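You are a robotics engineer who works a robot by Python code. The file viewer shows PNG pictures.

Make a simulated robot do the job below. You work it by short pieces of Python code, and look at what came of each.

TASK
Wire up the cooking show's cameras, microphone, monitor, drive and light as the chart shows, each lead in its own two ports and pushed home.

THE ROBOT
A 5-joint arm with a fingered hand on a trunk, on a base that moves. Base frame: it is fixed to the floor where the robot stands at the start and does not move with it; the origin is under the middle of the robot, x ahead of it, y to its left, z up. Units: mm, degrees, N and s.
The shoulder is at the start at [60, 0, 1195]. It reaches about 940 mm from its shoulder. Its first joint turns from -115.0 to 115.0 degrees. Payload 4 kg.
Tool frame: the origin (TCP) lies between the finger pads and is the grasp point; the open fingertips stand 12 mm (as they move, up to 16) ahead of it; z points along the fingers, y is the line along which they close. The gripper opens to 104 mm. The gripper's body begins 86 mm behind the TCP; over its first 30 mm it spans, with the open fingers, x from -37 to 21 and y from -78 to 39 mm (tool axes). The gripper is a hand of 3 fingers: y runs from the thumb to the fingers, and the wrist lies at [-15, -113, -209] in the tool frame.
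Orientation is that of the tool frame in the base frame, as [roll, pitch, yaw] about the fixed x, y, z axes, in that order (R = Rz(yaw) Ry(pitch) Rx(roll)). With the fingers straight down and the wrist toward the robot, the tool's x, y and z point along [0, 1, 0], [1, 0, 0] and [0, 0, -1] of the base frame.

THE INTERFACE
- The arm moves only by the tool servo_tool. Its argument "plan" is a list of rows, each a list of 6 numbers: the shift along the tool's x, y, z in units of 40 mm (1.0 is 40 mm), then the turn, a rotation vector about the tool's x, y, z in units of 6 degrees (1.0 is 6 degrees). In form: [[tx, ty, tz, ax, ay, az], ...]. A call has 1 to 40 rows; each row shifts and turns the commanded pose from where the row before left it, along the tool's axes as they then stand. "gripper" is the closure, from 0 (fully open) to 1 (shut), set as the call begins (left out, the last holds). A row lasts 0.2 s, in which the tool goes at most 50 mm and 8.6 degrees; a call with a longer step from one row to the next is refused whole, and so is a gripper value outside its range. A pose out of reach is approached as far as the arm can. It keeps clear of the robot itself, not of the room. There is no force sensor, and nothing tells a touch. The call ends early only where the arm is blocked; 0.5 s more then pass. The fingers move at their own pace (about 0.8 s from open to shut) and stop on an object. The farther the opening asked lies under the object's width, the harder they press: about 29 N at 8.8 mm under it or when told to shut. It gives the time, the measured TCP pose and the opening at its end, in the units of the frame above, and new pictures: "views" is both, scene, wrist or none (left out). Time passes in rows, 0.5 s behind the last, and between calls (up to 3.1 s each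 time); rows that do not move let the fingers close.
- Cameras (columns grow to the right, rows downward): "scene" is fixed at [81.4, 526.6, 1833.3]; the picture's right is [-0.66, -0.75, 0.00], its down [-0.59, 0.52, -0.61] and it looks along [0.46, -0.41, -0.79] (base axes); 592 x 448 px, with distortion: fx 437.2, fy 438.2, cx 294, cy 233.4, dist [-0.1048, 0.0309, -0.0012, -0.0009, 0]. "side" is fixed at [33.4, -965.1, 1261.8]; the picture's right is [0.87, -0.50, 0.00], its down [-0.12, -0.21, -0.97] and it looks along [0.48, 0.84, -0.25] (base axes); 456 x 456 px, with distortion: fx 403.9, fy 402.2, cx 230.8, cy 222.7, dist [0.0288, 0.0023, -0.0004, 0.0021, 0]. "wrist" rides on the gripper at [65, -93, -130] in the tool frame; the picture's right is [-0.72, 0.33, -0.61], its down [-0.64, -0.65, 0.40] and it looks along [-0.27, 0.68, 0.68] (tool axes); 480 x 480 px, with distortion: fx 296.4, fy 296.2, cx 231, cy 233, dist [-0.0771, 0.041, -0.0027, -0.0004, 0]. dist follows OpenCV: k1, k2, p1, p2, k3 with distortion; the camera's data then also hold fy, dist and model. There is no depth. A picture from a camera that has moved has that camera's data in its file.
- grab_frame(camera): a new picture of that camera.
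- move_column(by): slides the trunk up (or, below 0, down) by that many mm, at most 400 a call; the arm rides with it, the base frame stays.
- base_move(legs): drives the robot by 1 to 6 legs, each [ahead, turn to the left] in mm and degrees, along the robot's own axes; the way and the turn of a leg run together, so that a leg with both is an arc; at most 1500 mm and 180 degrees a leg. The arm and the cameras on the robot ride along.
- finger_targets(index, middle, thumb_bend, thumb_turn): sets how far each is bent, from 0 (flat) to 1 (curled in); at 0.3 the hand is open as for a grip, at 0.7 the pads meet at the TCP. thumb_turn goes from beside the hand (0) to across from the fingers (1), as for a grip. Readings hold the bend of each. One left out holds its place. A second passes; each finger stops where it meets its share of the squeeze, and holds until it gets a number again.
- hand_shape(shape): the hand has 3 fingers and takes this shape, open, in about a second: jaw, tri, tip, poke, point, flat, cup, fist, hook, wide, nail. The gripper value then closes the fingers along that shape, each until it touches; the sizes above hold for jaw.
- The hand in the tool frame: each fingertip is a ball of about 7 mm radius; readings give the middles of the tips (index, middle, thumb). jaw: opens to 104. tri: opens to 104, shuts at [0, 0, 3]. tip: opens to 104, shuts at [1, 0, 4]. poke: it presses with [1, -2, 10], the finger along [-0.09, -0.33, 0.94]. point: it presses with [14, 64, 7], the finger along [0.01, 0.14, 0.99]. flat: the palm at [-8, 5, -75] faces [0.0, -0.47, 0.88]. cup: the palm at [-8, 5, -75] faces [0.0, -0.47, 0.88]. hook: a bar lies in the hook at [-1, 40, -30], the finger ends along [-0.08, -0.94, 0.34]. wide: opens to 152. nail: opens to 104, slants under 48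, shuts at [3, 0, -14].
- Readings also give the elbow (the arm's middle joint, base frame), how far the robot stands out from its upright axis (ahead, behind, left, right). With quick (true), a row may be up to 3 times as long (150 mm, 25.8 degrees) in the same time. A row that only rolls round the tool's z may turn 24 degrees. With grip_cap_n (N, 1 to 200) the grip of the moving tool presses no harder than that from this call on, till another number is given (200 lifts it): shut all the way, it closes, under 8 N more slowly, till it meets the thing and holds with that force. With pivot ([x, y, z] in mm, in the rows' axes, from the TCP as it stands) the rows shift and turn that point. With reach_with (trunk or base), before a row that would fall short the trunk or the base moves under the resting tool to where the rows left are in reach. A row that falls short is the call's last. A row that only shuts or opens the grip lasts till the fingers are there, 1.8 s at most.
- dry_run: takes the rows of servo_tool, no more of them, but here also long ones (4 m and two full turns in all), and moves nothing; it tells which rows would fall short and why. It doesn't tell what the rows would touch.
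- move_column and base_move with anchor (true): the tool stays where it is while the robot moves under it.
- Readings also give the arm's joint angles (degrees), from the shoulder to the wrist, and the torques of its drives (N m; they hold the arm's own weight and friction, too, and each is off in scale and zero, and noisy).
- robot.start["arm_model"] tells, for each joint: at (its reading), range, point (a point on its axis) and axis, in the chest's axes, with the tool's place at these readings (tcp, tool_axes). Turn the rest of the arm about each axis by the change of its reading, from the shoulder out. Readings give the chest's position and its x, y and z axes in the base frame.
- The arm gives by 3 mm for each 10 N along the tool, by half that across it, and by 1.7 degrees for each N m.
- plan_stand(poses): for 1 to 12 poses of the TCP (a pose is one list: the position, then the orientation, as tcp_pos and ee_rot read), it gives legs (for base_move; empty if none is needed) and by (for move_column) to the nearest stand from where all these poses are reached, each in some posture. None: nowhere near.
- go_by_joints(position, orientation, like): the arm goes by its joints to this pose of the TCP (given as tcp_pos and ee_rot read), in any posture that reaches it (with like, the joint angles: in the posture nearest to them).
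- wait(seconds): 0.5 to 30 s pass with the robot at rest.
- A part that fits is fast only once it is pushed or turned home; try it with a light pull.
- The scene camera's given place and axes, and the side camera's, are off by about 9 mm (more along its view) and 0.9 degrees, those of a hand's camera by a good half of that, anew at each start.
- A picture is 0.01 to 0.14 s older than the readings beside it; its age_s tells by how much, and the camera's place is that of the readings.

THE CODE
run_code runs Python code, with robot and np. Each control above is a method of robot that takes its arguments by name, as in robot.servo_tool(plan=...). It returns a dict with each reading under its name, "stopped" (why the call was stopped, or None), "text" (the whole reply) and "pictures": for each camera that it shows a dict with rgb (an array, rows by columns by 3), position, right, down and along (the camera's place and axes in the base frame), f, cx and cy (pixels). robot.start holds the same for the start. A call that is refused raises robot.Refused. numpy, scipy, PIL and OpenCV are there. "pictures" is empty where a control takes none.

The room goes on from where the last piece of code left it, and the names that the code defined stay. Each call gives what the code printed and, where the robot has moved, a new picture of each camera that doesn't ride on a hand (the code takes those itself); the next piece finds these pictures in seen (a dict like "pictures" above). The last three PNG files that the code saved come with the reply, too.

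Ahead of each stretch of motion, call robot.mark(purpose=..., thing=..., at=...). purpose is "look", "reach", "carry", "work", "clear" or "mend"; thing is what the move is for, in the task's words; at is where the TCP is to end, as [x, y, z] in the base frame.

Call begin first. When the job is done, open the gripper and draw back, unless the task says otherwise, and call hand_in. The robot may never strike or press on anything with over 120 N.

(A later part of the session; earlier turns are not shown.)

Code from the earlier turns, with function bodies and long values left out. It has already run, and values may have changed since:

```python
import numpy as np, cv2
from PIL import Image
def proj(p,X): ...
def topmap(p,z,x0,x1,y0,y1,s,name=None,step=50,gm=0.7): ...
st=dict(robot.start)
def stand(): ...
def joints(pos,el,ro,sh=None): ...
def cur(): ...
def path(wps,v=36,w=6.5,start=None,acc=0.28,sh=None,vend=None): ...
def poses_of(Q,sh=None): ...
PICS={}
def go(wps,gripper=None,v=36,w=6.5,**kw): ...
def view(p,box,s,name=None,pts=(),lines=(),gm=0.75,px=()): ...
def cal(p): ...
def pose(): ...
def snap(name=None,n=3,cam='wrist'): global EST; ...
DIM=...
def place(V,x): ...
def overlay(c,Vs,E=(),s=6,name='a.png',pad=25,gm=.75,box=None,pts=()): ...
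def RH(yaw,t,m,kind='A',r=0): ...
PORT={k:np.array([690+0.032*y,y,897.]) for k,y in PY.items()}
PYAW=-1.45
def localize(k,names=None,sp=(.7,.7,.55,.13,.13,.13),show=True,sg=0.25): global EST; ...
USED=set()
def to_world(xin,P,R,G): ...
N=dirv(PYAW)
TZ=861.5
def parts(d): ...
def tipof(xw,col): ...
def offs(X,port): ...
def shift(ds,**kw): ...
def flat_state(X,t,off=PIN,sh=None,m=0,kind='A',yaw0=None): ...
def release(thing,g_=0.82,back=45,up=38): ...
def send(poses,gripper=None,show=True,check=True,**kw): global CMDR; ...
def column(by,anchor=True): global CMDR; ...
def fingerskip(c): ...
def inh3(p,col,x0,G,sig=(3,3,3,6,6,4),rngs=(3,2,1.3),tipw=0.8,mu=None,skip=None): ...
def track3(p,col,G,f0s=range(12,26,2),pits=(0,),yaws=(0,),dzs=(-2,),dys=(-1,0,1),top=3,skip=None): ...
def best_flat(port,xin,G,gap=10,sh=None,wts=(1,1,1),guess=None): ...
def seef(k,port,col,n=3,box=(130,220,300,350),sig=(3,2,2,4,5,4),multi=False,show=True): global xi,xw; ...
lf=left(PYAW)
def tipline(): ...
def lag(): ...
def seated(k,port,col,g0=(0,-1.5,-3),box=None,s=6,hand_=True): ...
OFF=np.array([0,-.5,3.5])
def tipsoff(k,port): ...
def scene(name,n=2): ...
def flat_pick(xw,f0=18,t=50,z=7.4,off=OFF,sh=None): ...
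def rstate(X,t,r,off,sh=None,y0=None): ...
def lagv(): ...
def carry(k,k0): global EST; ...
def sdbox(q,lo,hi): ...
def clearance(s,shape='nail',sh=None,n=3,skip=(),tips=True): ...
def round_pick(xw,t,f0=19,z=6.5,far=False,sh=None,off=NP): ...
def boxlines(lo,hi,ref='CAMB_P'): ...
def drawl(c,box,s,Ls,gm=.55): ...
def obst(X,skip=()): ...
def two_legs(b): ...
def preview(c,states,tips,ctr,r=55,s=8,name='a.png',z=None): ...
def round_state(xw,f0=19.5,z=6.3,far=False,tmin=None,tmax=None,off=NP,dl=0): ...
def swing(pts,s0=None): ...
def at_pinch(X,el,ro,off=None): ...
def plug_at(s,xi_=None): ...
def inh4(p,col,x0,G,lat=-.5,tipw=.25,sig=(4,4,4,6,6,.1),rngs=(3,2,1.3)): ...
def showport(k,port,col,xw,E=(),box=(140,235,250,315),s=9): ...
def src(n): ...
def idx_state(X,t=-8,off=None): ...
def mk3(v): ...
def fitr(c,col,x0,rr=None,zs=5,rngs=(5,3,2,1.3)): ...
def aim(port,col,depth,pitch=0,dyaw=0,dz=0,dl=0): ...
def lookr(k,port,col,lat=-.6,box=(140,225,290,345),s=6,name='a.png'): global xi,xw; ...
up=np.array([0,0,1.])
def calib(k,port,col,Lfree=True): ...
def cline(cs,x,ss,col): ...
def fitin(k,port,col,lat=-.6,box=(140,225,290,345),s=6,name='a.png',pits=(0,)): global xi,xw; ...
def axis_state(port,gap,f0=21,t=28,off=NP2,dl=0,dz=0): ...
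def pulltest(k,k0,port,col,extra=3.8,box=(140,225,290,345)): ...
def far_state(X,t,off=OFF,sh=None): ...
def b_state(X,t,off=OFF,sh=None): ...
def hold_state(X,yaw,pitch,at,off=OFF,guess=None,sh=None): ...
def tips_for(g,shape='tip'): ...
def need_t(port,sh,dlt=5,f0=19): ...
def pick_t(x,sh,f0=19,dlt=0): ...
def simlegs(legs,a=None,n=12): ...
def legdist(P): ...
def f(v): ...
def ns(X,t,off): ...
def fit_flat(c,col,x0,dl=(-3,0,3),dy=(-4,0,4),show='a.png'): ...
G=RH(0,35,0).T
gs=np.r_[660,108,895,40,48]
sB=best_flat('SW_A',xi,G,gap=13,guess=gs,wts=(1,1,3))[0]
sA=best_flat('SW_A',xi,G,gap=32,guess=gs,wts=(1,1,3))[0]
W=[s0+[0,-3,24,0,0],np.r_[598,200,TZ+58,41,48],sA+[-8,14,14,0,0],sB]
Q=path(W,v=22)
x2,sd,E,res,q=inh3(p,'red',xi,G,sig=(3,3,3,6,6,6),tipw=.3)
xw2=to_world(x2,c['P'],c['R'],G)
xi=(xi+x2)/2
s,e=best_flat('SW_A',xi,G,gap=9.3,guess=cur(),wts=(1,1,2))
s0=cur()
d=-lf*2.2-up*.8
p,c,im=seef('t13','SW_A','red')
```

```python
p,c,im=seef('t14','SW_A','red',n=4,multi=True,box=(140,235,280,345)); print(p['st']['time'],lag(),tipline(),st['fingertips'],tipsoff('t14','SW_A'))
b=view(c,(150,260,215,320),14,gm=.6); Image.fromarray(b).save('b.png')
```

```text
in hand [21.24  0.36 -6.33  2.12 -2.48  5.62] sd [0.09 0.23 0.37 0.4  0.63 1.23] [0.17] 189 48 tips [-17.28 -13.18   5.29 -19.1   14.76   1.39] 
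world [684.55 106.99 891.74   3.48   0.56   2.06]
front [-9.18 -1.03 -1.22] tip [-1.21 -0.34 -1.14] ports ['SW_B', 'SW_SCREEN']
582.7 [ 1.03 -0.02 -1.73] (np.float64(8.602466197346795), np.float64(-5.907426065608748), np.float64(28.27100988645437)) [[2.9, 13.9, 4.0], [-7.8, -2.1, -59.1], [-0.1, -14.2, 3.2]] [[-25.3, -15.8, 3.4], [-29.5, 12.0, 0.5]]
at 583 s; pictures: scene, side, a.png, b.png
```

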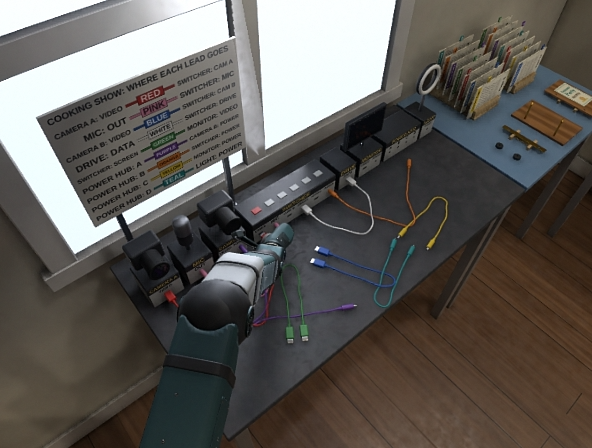

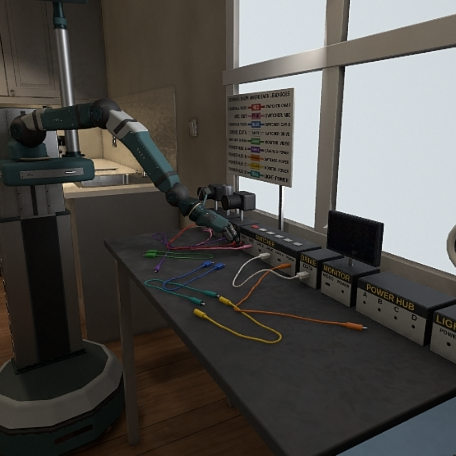

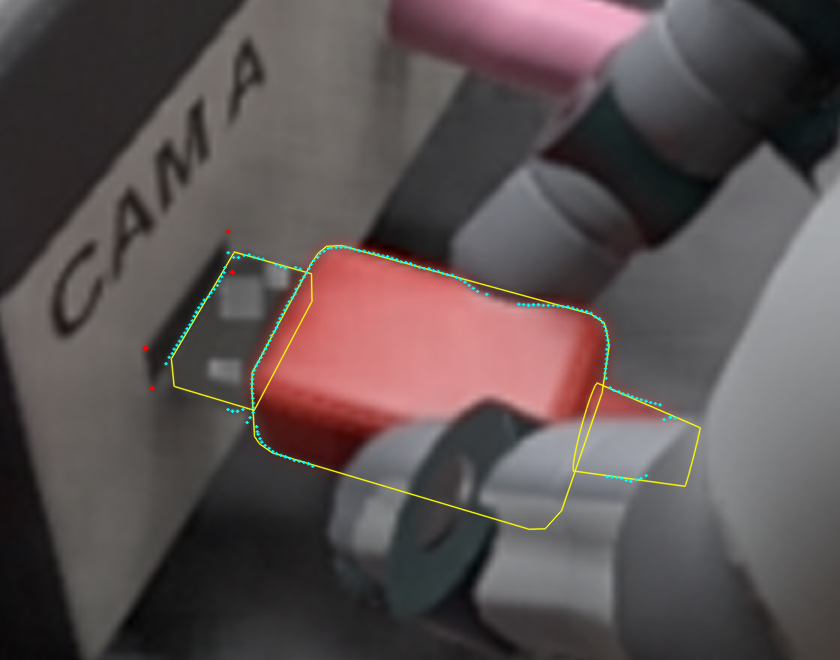

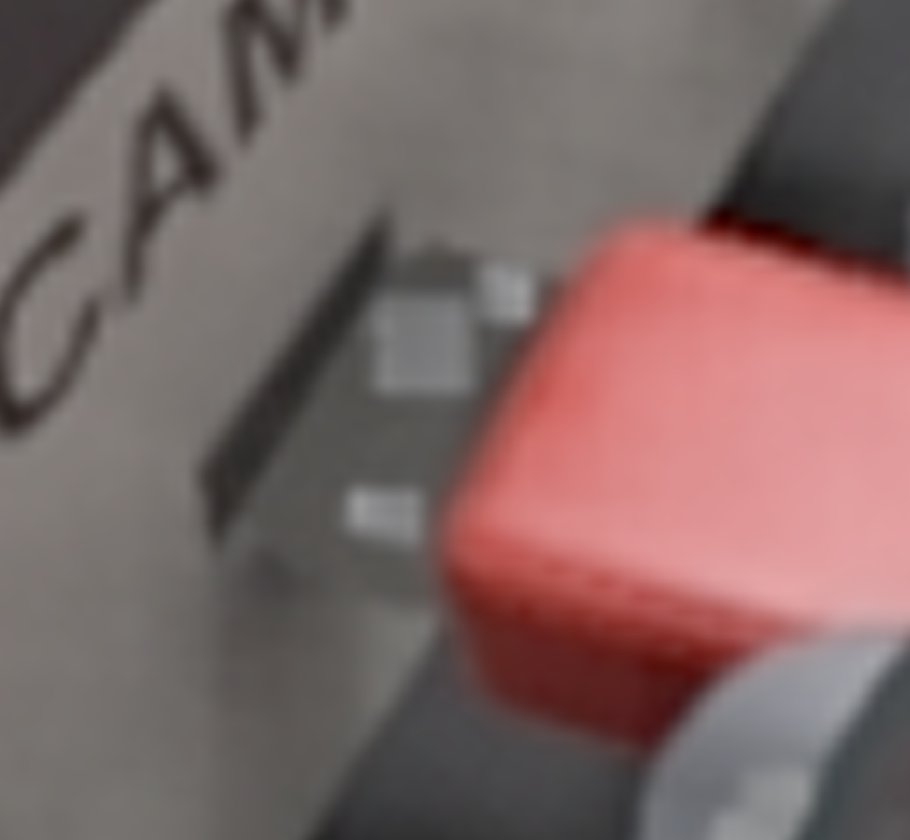

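```python
G50=RH(0,50,0).T; ims=[]
for k in ('p11','p12','p13','p14','p15'):
    pp=PICS[k]; cc=cal(pp)
    import io,contextlib
    with contextlib.redirect_stdout(io.StringIO()):
        x_,xw_,E,q=track3(pp,'red',G50,f0s=(15,17,19,21),pits=(0,6,12),yaws=(-4,0,4),dzs=(-2,))
    print(k,'yaw,pitch,roll',(xw_[3:]-[PYAW,0,0]).round(1),'front',offs(xw_[:3],'CAMA').round(1),'tip',offs(tipof(xw_,'red'),'CAMA').round(1),'tips',q.ravel().round(1),pp['st']['joint torques'][:2])
    u,v=np.ravel(proj(cc,PORT['CAMA'])).astype(int); ims.append(overlay(cc,[place(V,xw_) for V in parts(DIM['hdmi'])],(),s=6,name=None,box=np.array([u-20,v-28,u+40,v+32])))
Image.fromarray(np.hstack(ims)).save('a.png')
```

```text
p11 yaw,pitch,roll [-1.7 -3.4 -2.2] front [-16.2   2.2  -1.3] tip [-8.2  1.9 -1.8] tips [-16.9 -13.9   3.  -18.2  14.9   3.8] [-0.3, -19.54]
p12 yaw,pitch,roll [-1.5 -0.1  0.7] front [-8.2  0.3 -0.8] tip [-0.3  0.1 -0.8] tips [-17.2 -13.2   4.1 -18.1  15.6   3.9] [-0.29, -19.71]
p13 yaw,pitch,roll [-3.6 -6.4 -1.6] front [-6.  -0.9  0.2] tip [ 1.9 -1.4 -0.7] tips [-14.7 -13.5   4.4 -17.8  15.1   3.9] [-2.97, -22.33]
p14 yaw,pitch,roll [-0.7  1.5  1. ] front [0.4 0.2 0.3] tip [8.4 0.1 0.5] tips [-14.6 -12.9   4.2 -16.6  14.5   2.2] [-5.73, -21.15]
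p15 yaw,pitch,roll [-0.4  1.5  1.4] front [ 0.1  0.6 -0.1] tip [8.1 0.6 0.1] tips [-16.5 -13.1   4.4 -19.1  14.1   3.7] [1.42, -19.79]
at 583 s; pictures: a.png
```

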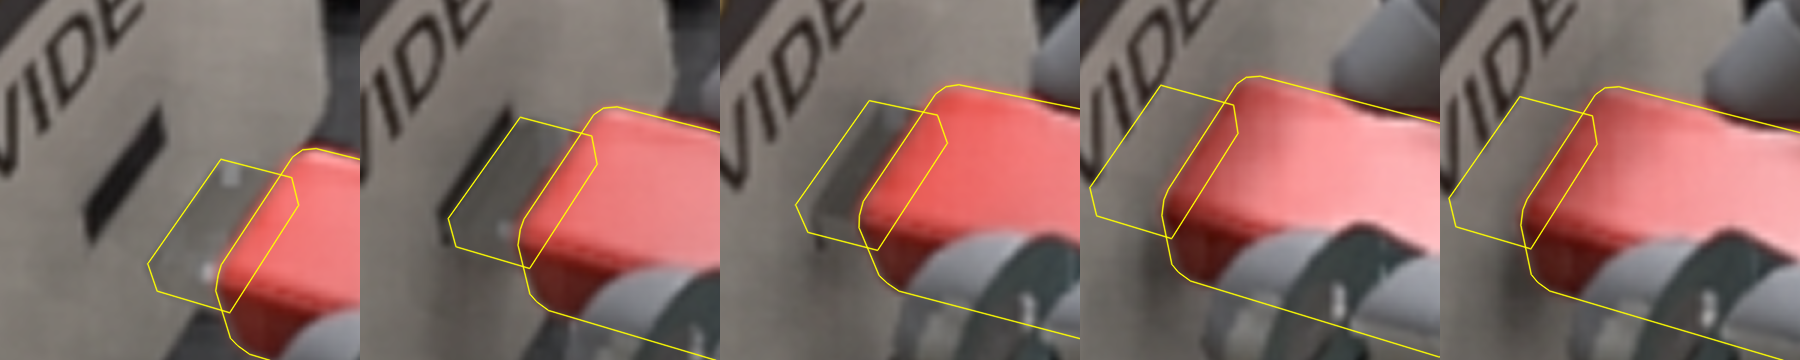

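```python
cs=scene('d19',n=8); sd_=snap(None,6,'side')
view(cs,(150,190,330,400),5,name='a.png',gm=.6)
view(sd_,(120,160,280,290),6,name='b.png',gm=.6)
Image.fromarray(PICS['t14']['rgb'].astype(np.uint8)).resize((960,960),Image.LANCZOS).save('c.png')
print(clearance(cur(),'tip',n=6,tips=False))
```

```text
[(14, 'midPIP', 'SW_MIC'), (20, 'idxPIP', 'SW_MIC'), (23, 'thIP', 'CAMB_P'), (25, 'cam', 'lensB'), (33, 'thMCP', 'CAMB_P'), (54, 'midtip', 'SW_MIC')]
at 583 s; pictures: a.png, b.png, c.png
```

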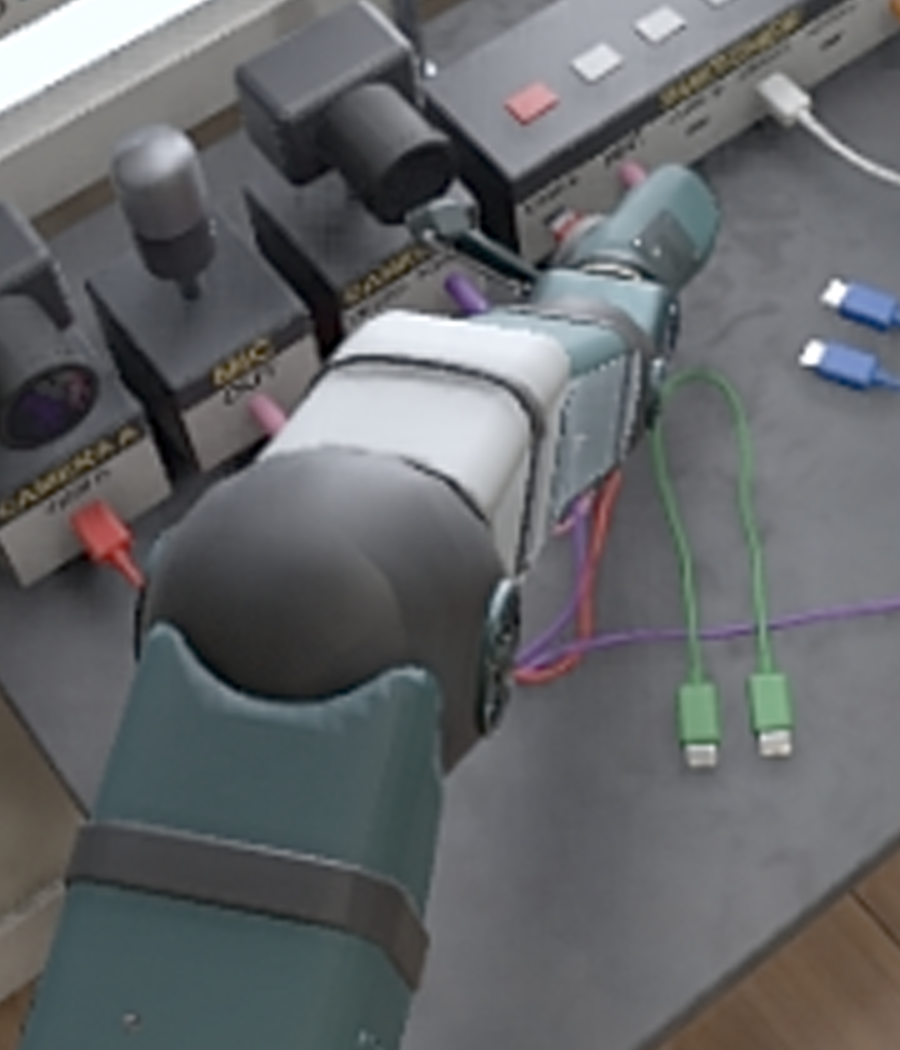

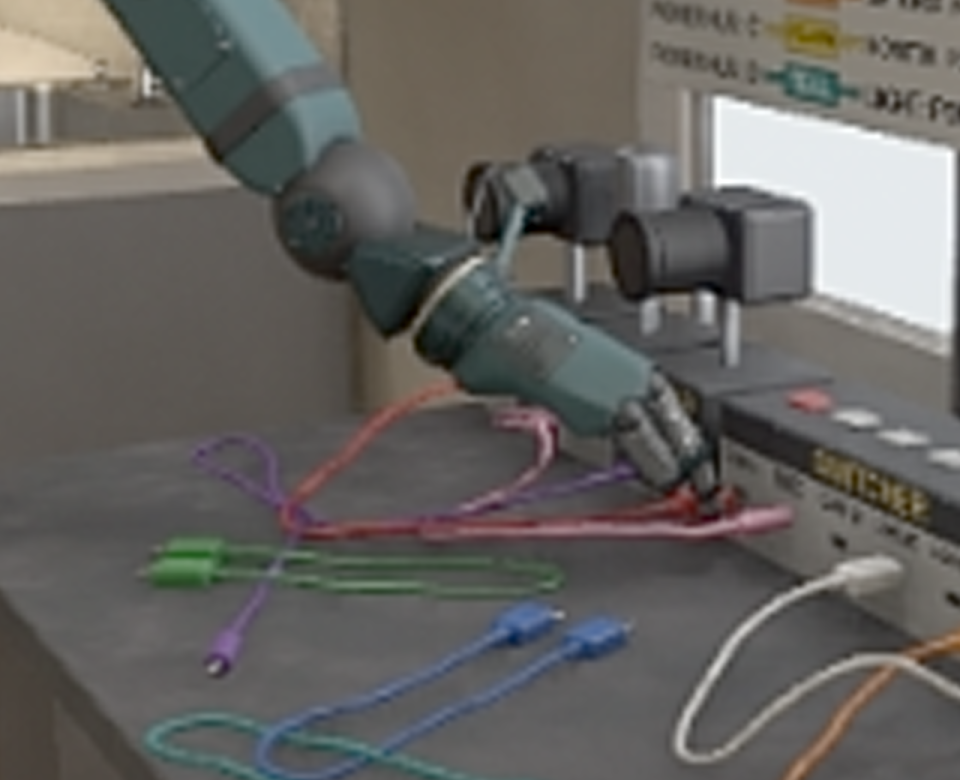

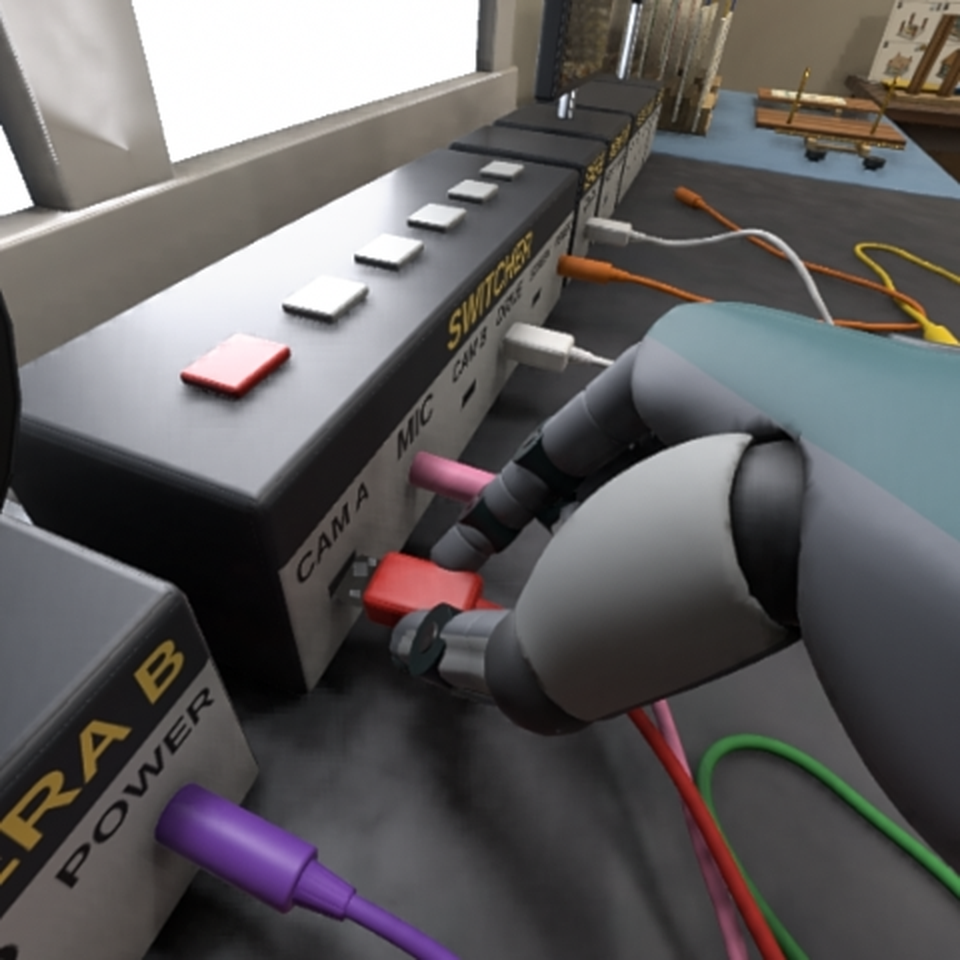

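```python
L_=lagv()
s,e=best_flat('SW_A',xi,G,gap=9.6,guess=cur(),wts=(1.2,.75,2.2)); print(s-cur(),e,L_)
s0=cur(); s[:3]-=L_*.8
send(poses_of([s0+np.r_[-N*2.2-L_*.5,0,0],s0*.4+s*.6+np.r_[-N*1.2,0,0],s]))
p,c,im=seef('t15','SW_A','red',multi=True,box=(140,235,280,345)); print(lag(),tipline())
```

```text
[-0.77  2.11 -1.99 -3.35  6.1 ] [ 2.53 -6.56  1.59] [ 1.03 -0.05 -1.73]
t=584.1 n=3 tcp=[663.4 110.2 894.3] err=[ 1.99  1.61 -2.  ] rot=[0.01 0.02 0.09] w=14.1 tips=[-0.3, 13.5, 4.4],[1.7, -13.6, 3.4] q=[-34.4, 74.7, 0.0, 69.6, 0.0, -21.5, 55.9] tq=[-0.62, -24.25, -0.06, -7.18, 0.0, -1.15, 0.08]
in hand [22.43 -1.   -6.69 -1.92 -4.46  5.34] sd [0.09 0.22 0.35 0.47 0.74 1.28] [0.17] 190 53 tips [-19.89 -12.98   2.59 -19.88  14.2    2.03] 
world [686.17 106.58 891.77  -4.12   4.79   2.74]
front [-7.55 -1.4  -1.19] tip [ 0.42 -1.77 -0.52] ports ['SW_B', 'SW_SCREEN']
[-0.1   0.55  1.04] (np.float64(-2.5460809935563598), np.float64(1.5583142157992564), np.float64(27.19209443937706))
at 584 s; pictures: scene, side, a.png
```

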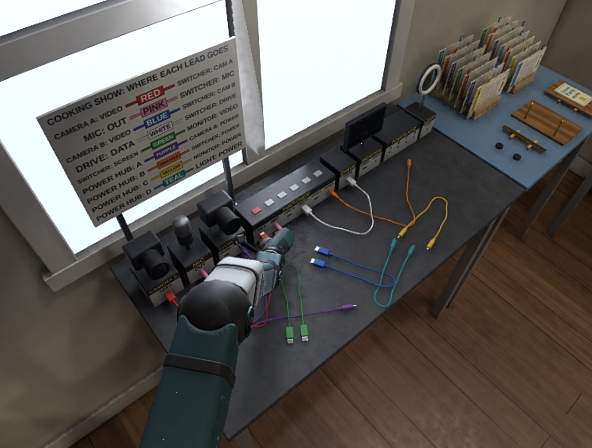

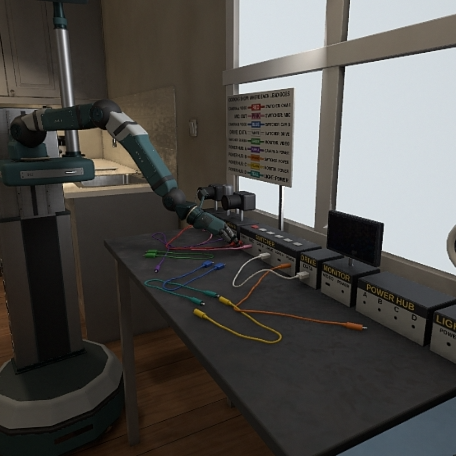

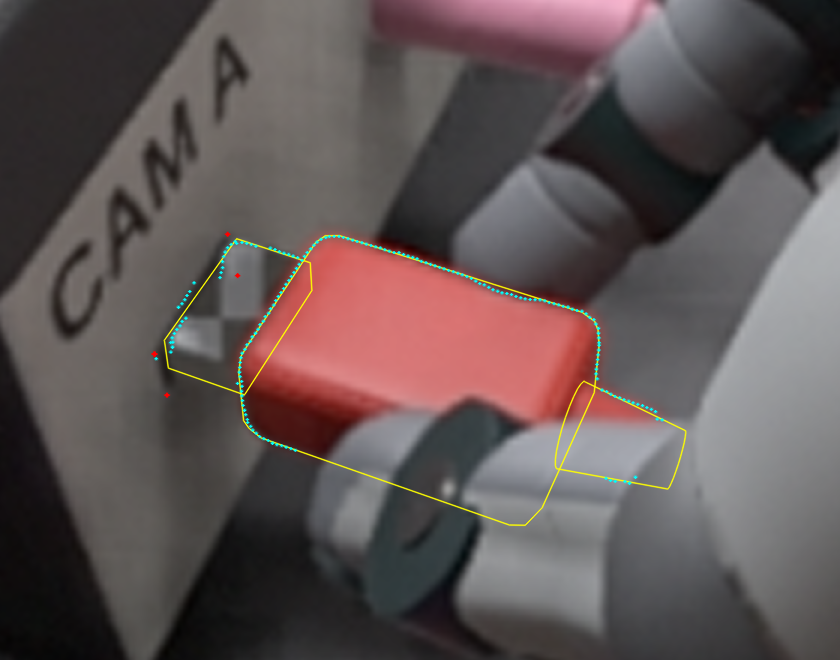

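```python
s,e=best_flat('SW_A',xi,G,gap=8.0,guess=cur(),wts=(1,1,1)); s[:3]+=-lf*.5-up*.3; print(s-cur(),e)
s0=cur()
send(poses_of([s0*.5+s*.5+np.r_[-N*.5,0,0],s,s+np.r_[N*1.5,0,0],s+np.r_[N*2.8,0,0]]))
p,c,im=seef('t16','SW_A','red',multi=True,box=(140,235,280,345)); print(lag(),tipline())
```

```text
[-0.22 -0.35  2.6   1.1  -5.87] [ 0.31 -0.36  0.71]
t=585.4 n=4 tcp=[664.3 107.3 899.2] err=[-1.32 -1.    1.85] rot=[-0.2  -0.06  0.06] w=14.2 tips=[-0.3, 13.5, 4.4],[-0.3, -13.1, 2.4] q=[-34.5, 74.2, 0.0, 68.4, 0.0, -18.8, 49.9] tq=[-1.97, -25.59, 0.36, -7.36, -0.03, -1.41, 0.16]
in hand [21.53 -0.44 -7.09  0.81 -4.13  5.65] sd [0.09 0.22 0.35 0.45 0.7  1.08] [0.17] 190 50 tips [-19.63 -12.53   3.15 -20.51  14.11   2.1 ] 
world [686.73 106.71 893.03   2.2    0.45   0.24]
front [-6.99 -1.25  0.07] tip [ 0.99 -0.74  0.13] ports ['SW_B', 'SW_SCREEN']
[ 1.15  0.98 -0.64] (np.float64(5.544778031368121), np.float64(-2.027974343598659), np.float64(26.675082005497178))
at 585 s; pictures: scene, side, a.png
```

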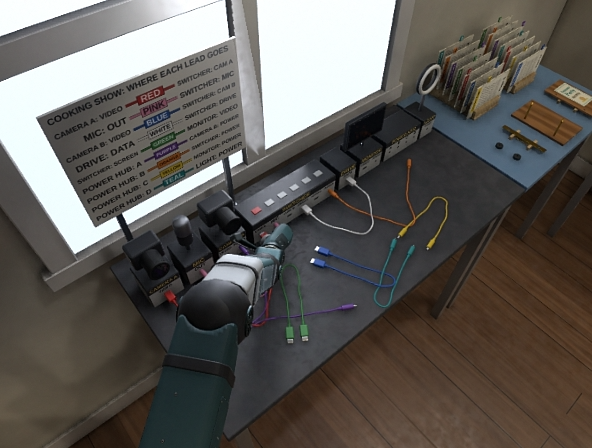

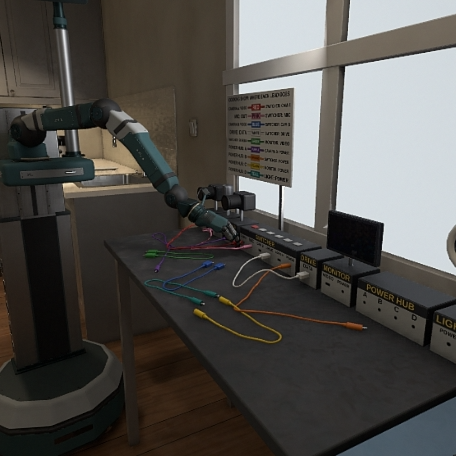

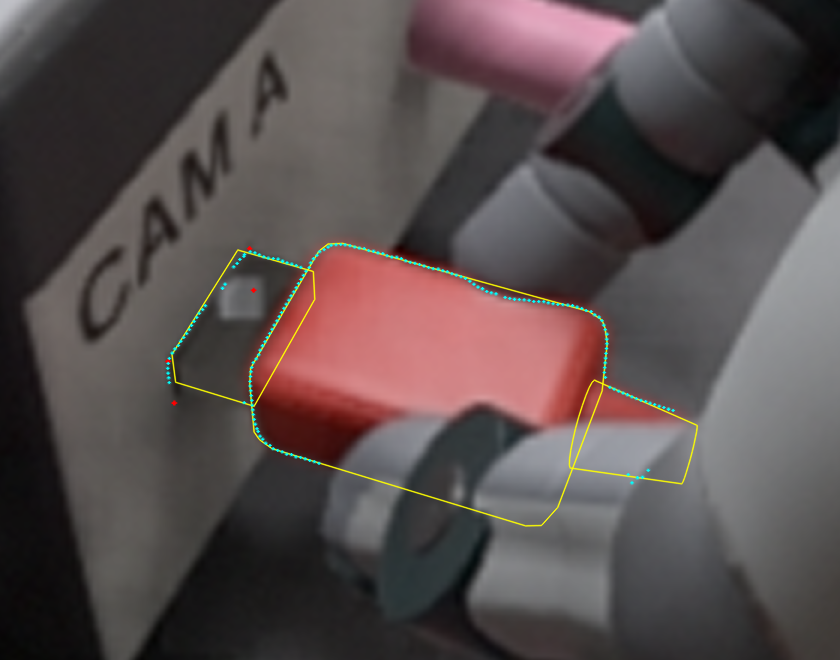

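```python
shift([lf*1.2+N*.3,lf*1.9+N*1.5-up*.3,lf*2+N*3.2-up*.6])
p,c,im=seef('t17','SW_A','red',multi=True,box=(140,235,280,345)); print(lag(),tipline())
```

```text
t=586.3 n=3 tcp=[666.1 108.4 896.7] err=[-1.83 -0.65 -0.98] rot=[-0.02  0.    0.07] w=13.1 tips=[-0.3, 13.5, 4.4],[1.5, -12.8, 2.0] q=[-34.7, 74.3, 0.0, 68.3, 0.0, -18.8, 49.7] tq=[-4.75, -26.03, 0.32, -7.44, 0.0, -1.5, 0.15]
in hand [21.57 -1.81 -7.06 -2.53 -5.23  5.39] sd [0.09 0.24 0.39 0.61 0.95 1.36] [0.18] 166 48 tips [-18.98 -12.32   2.73 -20.31  14.11   3.13] 
world [687.93 106.58 892.18  -0.96  -0.4    0.12]
front [-5.79 -1.36 -0.78] tip [ 2.21 -1.29 -0.83] ports ['SW_B', 'SW_SCREEN']
[ 2.94  1.96 -0.82] (np.float64(3.364292064214287), np.float64(1.0221185032064561), np.float64(26.47054967317454))
at 586 s; pictures: scene, side, a.png
```

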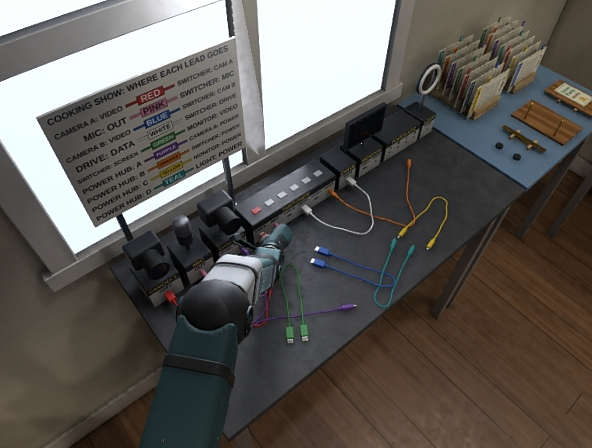

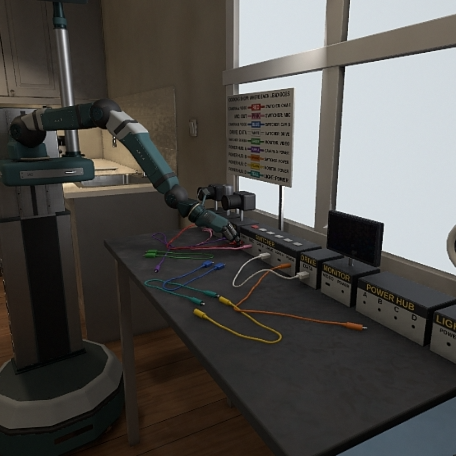

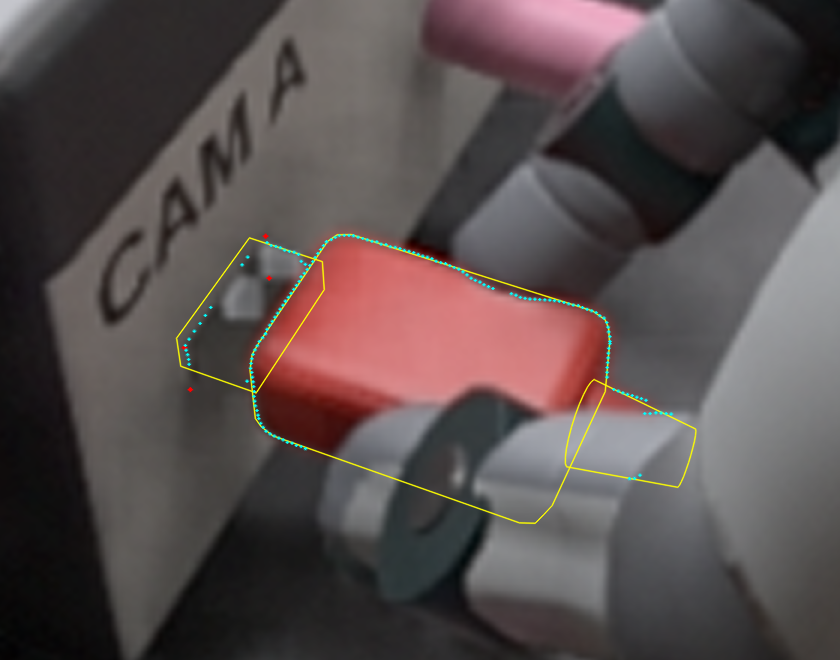

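```python
shift([N*2.5-up*.3,N*5-up*.7,N*7.3-up*1,N*9-up*1.1])
p=snap('t18',3); localize('t18',show=False); print(lag(),tipsoff('t18','SW_A'))
Image.fromarray(seated('t18','SW_A','red',g0=(0,-2,-4,-6),box=(140,235,280,345))).save('a.png')
```

```text
t=587.5 n=4 tcp=[672.4 108.8 896.8] err=[-2.4   0.76  0.61] rot=[ 0.35  0.14 -0.24] w=13.1 tips=[0.6, 14.9, 3.2],[0.1, -12.0, 1.8] q=[-35.1, 75.0, 0.0, 66.7, 0.0, -17.7, 49.8] tq=[-10.16, -25.44, 0.23, -8.91, 0.0, -1.63, 0.26]
[ 6.46  1.69 -1.97] [[-19.1, -14.7, 3.4], [-21.9, 12.0, 1.7]]
t18 SW_A gap,lat,z,yaw,pitch,roll [-1.81 -0.36 -0.16  1.94  0.36  1.28] sd 0.08 [0.17] 111
at 587 s; pictures: scene, side, a.png
```

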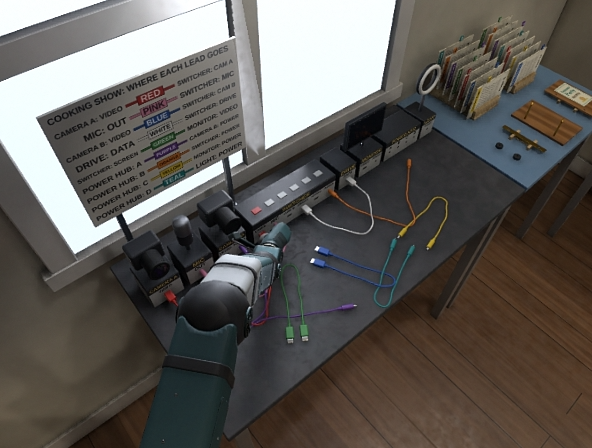

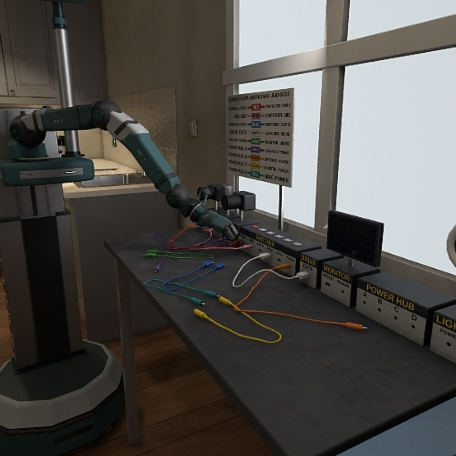

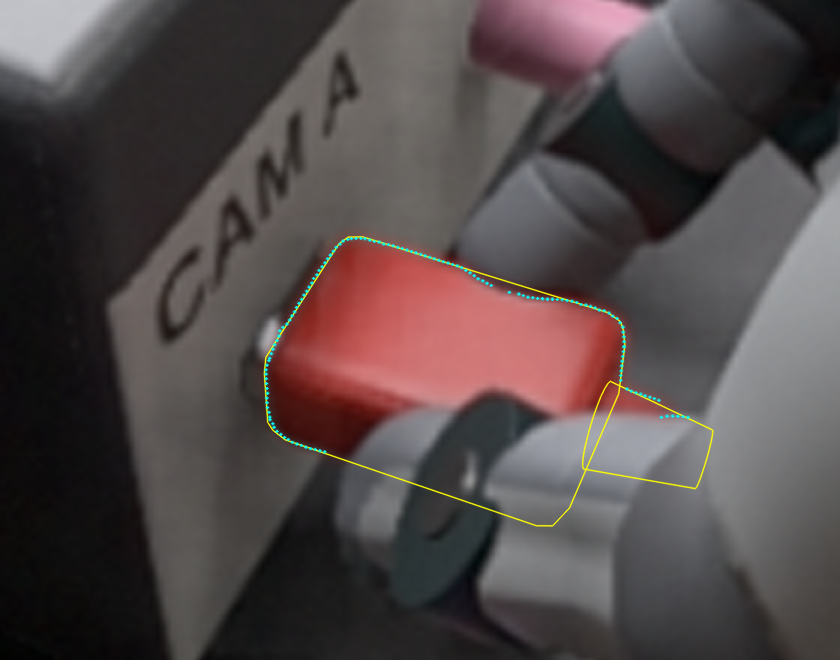

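```python
shift([N*2+lf*.3,N*4+lf*.5])
p=snap('t19',3); localize('t19',show=False); print(lag(),tipsoff('t19','SW_A'))
Image.fromarray(seated('t19','SW_A','red',g0=(0,-2,-4),box=(140,235,280,345))).save('a.png')
```

```text
t=588.1 n=2 tcp=[674.4 109.4 897.6] err=[-0.95  0.53  0.51] rot=[ 0.2   0.03 -0.1 ] w=13.1 tips=[0.6, 14.9, 3.2],[-1.9, -11.8, 1.3] q=[-35.2, 75.2, 0.0, 65.9, 0.0, -16.9, 49.9] tq=[-11.28, -24.95, 0.05, -9.44, -0.03, -1.91, 0.24]
[ 7.96  1.49 -3.09] [[-16.6, -14.3, 4.4], [-21.3, 12.1, 2.0]]
t19 SW_A gap,lat,z,yaw,pitch,roll [-0.35 -0.05 -0.12  3.55 -0.78  0.61] sd 0.08 [0.09] 112
at 588 s; pictures: scene, side, a.png
```

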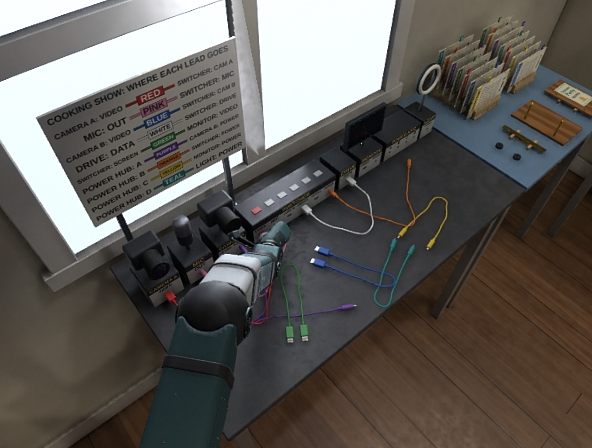

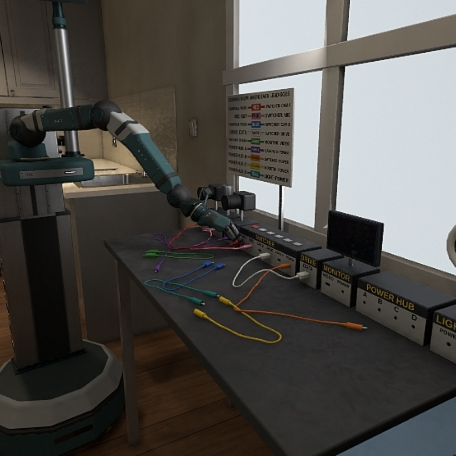

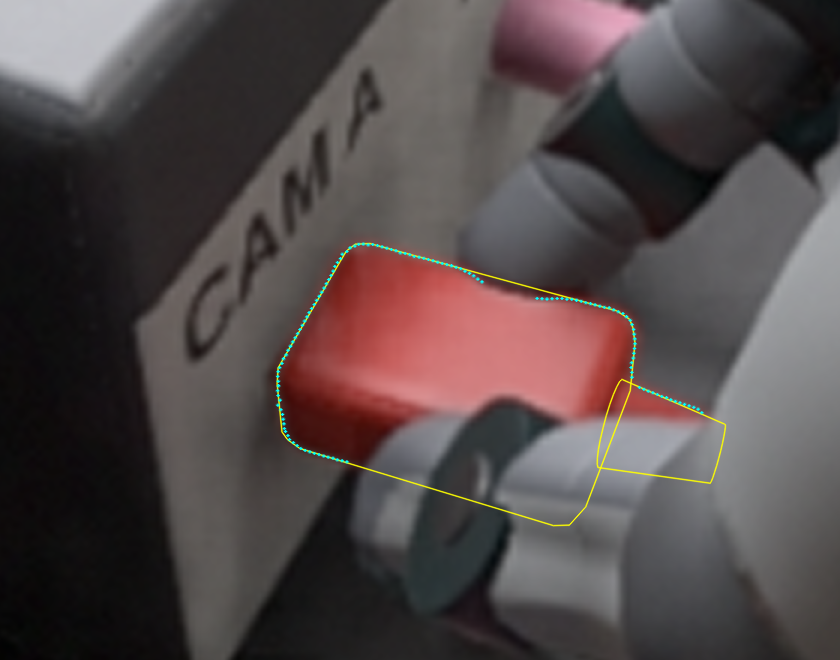

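```python
pulltest('t20','t19','SW_A','red',extra=4.0,box=(140,235,280,345))
```

```text
t=589.3 n=3 tcp=[670.8 110.  898.4] err=[ 9.02  2.31 -2.84] rot=[0.16 0.09 0.39] w=12.8 tips=[-0.6, 14.7, 4.0],[1.1, -13.4, 2.9] q=[-34.8, 74.3, 0.0, 67.5, 0.0, -17.5, 50.1] tq=[2.14, -24.82, 0.25, -5.68, 0.0, -0.85, 0.0]
[[-19.6, -14.1, 3.2], [-20.5, 14.0, 2.8]] lag [-1.53  0.46  0.28]
t20 SW_A gap,lat,z,yaw,pitch,roll [-0.17 -0.2  -0.05  1.45 -0.99  0.87] sd 0.09 [0.15] 107
at 589 s; pictures: scene, side, a.png
```

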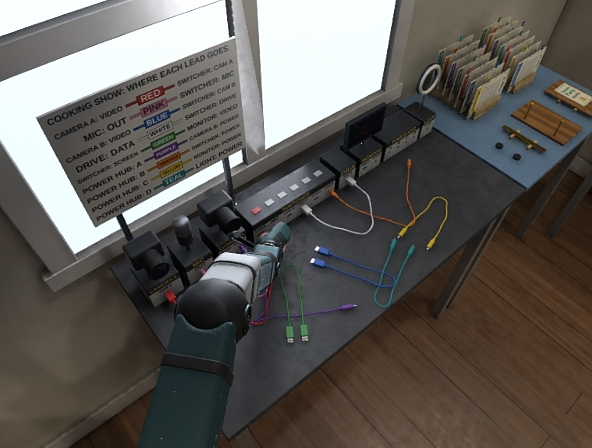

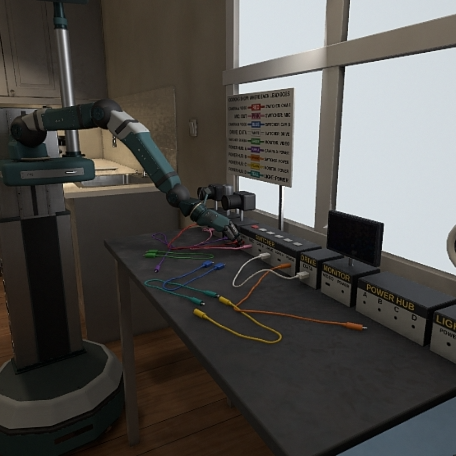

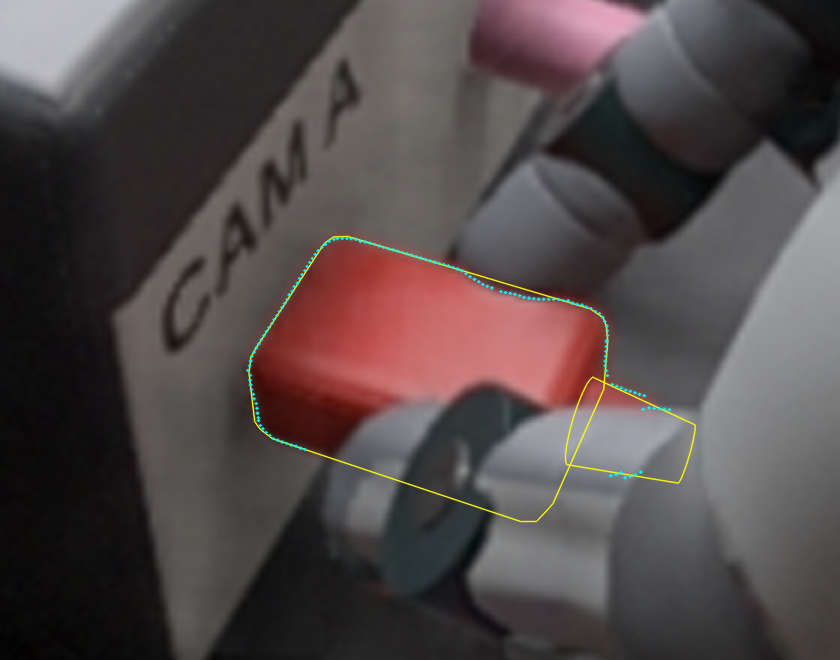

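```python
USED.add('SW_A')
cs=scene('d20',n=10)
Image.fromarray(topmap(cs,TZ+4,300,720,-500,300,2,step=50)).save('a.png')
for k in ('r4','r6'):
    pass
Image.fromarray(topmap(cs,TZ+3,310,470,-240,40,5,step=20)).save('b.png')
```

```text
at 589 s; pictures: a.png, b.png
```

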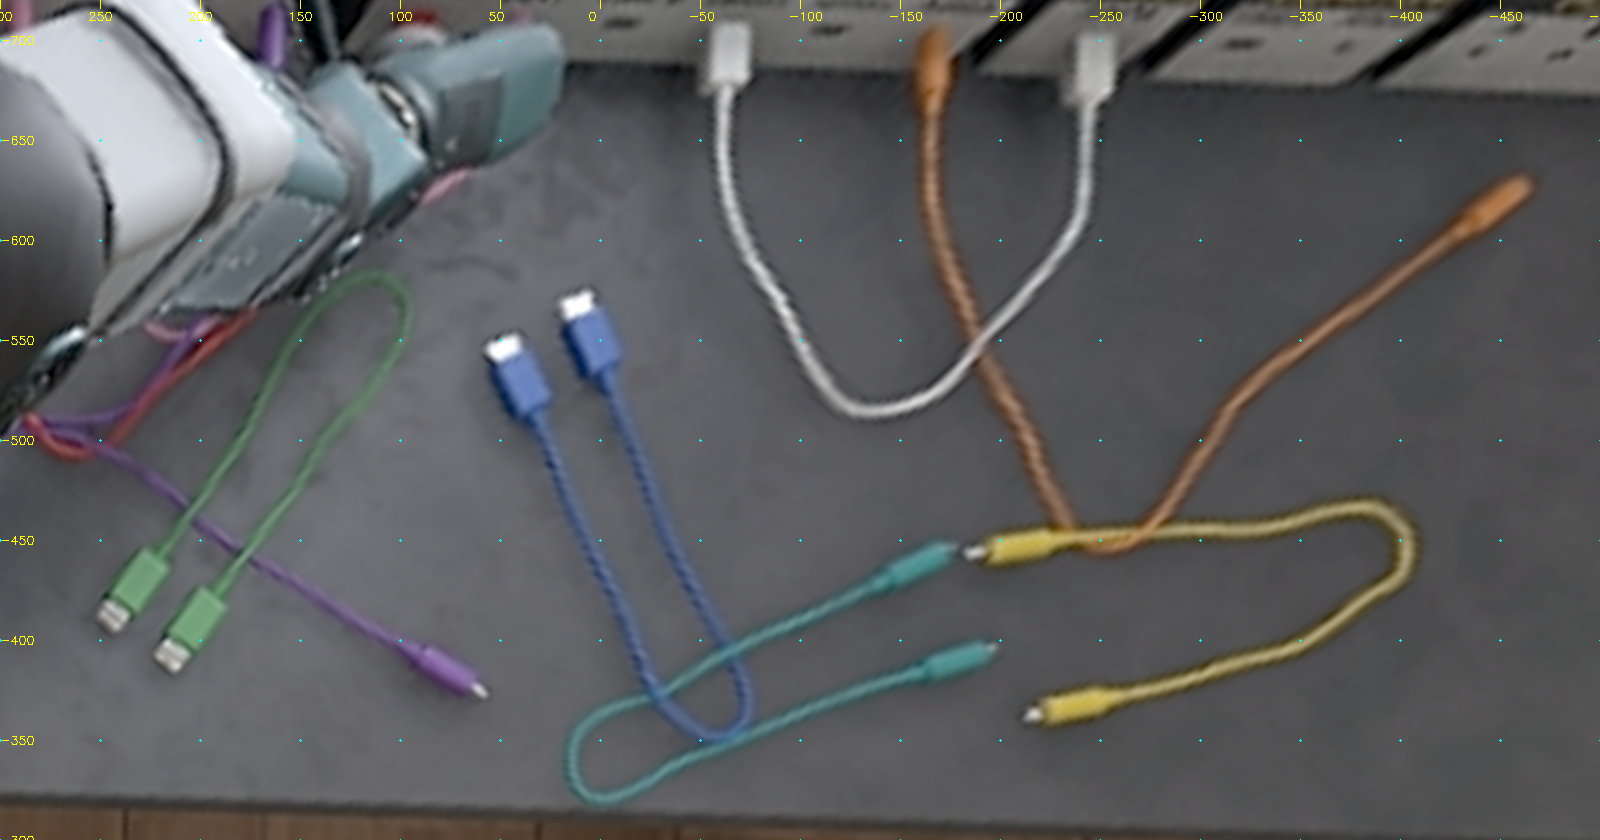

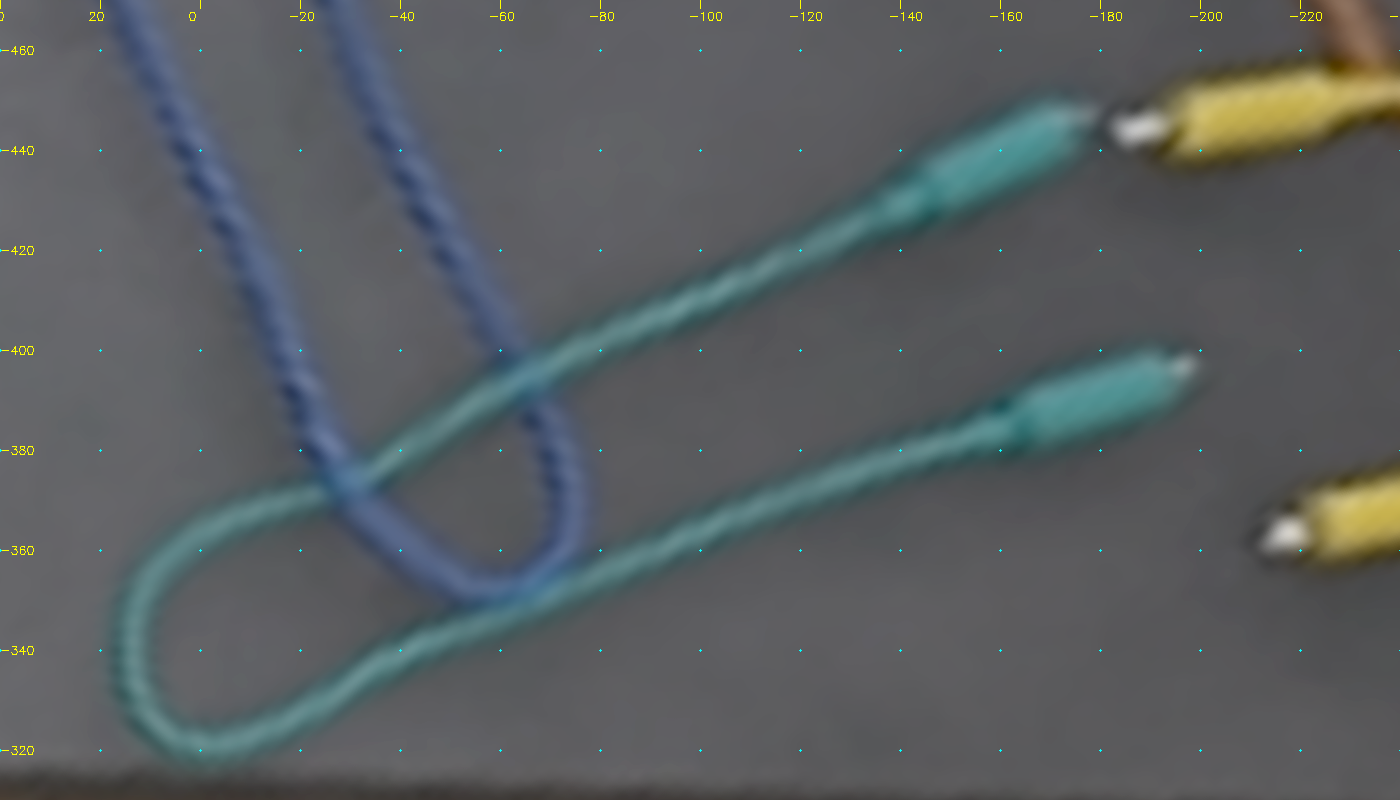

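```python
shl=stand().copy(); shl[2]-=100
XB2=np.r_[567,8,TZ+5.85,22]; print(pick_t(XB2,shl),need_t('SW_B',shl,dlt=0),need_t('SW_B',shl,dlt=4))
hv,y=flat_state(np.array([540,5,TZ+48.]),5,off=OFF,sh=shl); hv2=hv+[0,0,100,0,0]; print(hv,y,joints(hv2[:3],hv2[3],hv2[4]))
s0=cur(); zt=pose()[1][:,2]
Wc=[s0+np.r_[-zt*13-N*4,0,0],s0+np.r_[-zt*30-N*40,0,0],np.r_[572,60,TZ+110,46,28],hv2]
Q=path(Wc,v=32,w=7.5); print(len(Q),[clearance(s,'tip',n=1,skip=('SW_A',),tips=False)[0] for s in Q])
```

```text
(5.2, array([-24.,  74.,  41.,  27.,   9., 676.]), [(19, 'thIP', 'table'), (25, 'midPIP', 'table')]) (34.1, array([-30.,  80.,  32.,  19.,  48., 688.]), [(8, 'midPIP', 'SW_DRIVE'), (8, 'thIP', 'SW_MIC')]) (40.1, array([-30.,  77.,  41.,  10.,  54., 676.]), [(7, 'thIP', 'SW_MIC'), (9, 'midPIP', 'SW_DRIVE')])
[539.9    4.42 912.99  52.72   8.26] 21.808121679682685 [-23.65  67.65  47.25  27.83   8.26 665.74]
12 [(17, 'midPIP', 'SW_MIC'), (26, 'midPIP', 'SW_MIC'), (36, 'thIP', 'CAMB_P'), (57, 'thIP', 'CAMB_P'), (81, 'thIP', 'table'), (95, 'cam', 'lensB'), (103, 'cam', 'lensB'), (118, 'cam', 'lensB'), (135, 'cam', 'lensB'), (149, 'cam', 'lensB'), (157, 'idxPIP', 'boxes'), (159, 'idxPIP', 'boxes')]
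at 589 s; pictures: none, as the robot has not moved
```

```python
W=release('red lead',0.72,back=40,up=30)
robot.mark(purpose='reach',thing='blue lead',at=[float(v) for v in hv[:3]])
go(W+Wc[2:],v=32,w=7.5)
column(-100,anchor=False)
p=snap('u1',2); localize('u1'); c=cal(p)
xw=fit_flat(c,'blue',[567,8,22],dl=(-4,0,4))
print(pick_t(xw,stand()))
```

```text
t=593.3 n=12 tcp=[ 543.1    2.8 1012.2] err=[ 3.2  -1.62 -0.79] rot=[0.09 0.04 0.03] w=29.8 tips=[-0.3, 21.7, 4.6],[0.9, -23.0, 3.2] q=[-23.9, 68.0, 0.0, 46.5, 0.0, 28.2, 8.3] tq=[-0.39, -25.67, 0.19, -7.65, -0.06, -0.74, 0.12]
column 595.0 [ 149.99  682.7  1139.7   -85.33] tcp [541.1, 4.6, 915.1]
loc u1 [-0.25 -0.72  0.06 -0.09 -0.    0.05] ['SW_B', 'SW_SCREEN', 'MON_V', 'MON_P'] max px 0.1
plug [564.34  13.54 867.35  23.42   0.     0.  ] [0.14] tips [-26.15 -21.52  43.37 -23.86  23.13  44.74] tipline yaw 20.5
(4.2, array([-24.,  73.,  44.,  26.,   7., 672.]), [(19, 'thIP', 'table'), (25, 'midPIP', 'table')])
at 595 s; pictures: scene, side, a.png
```

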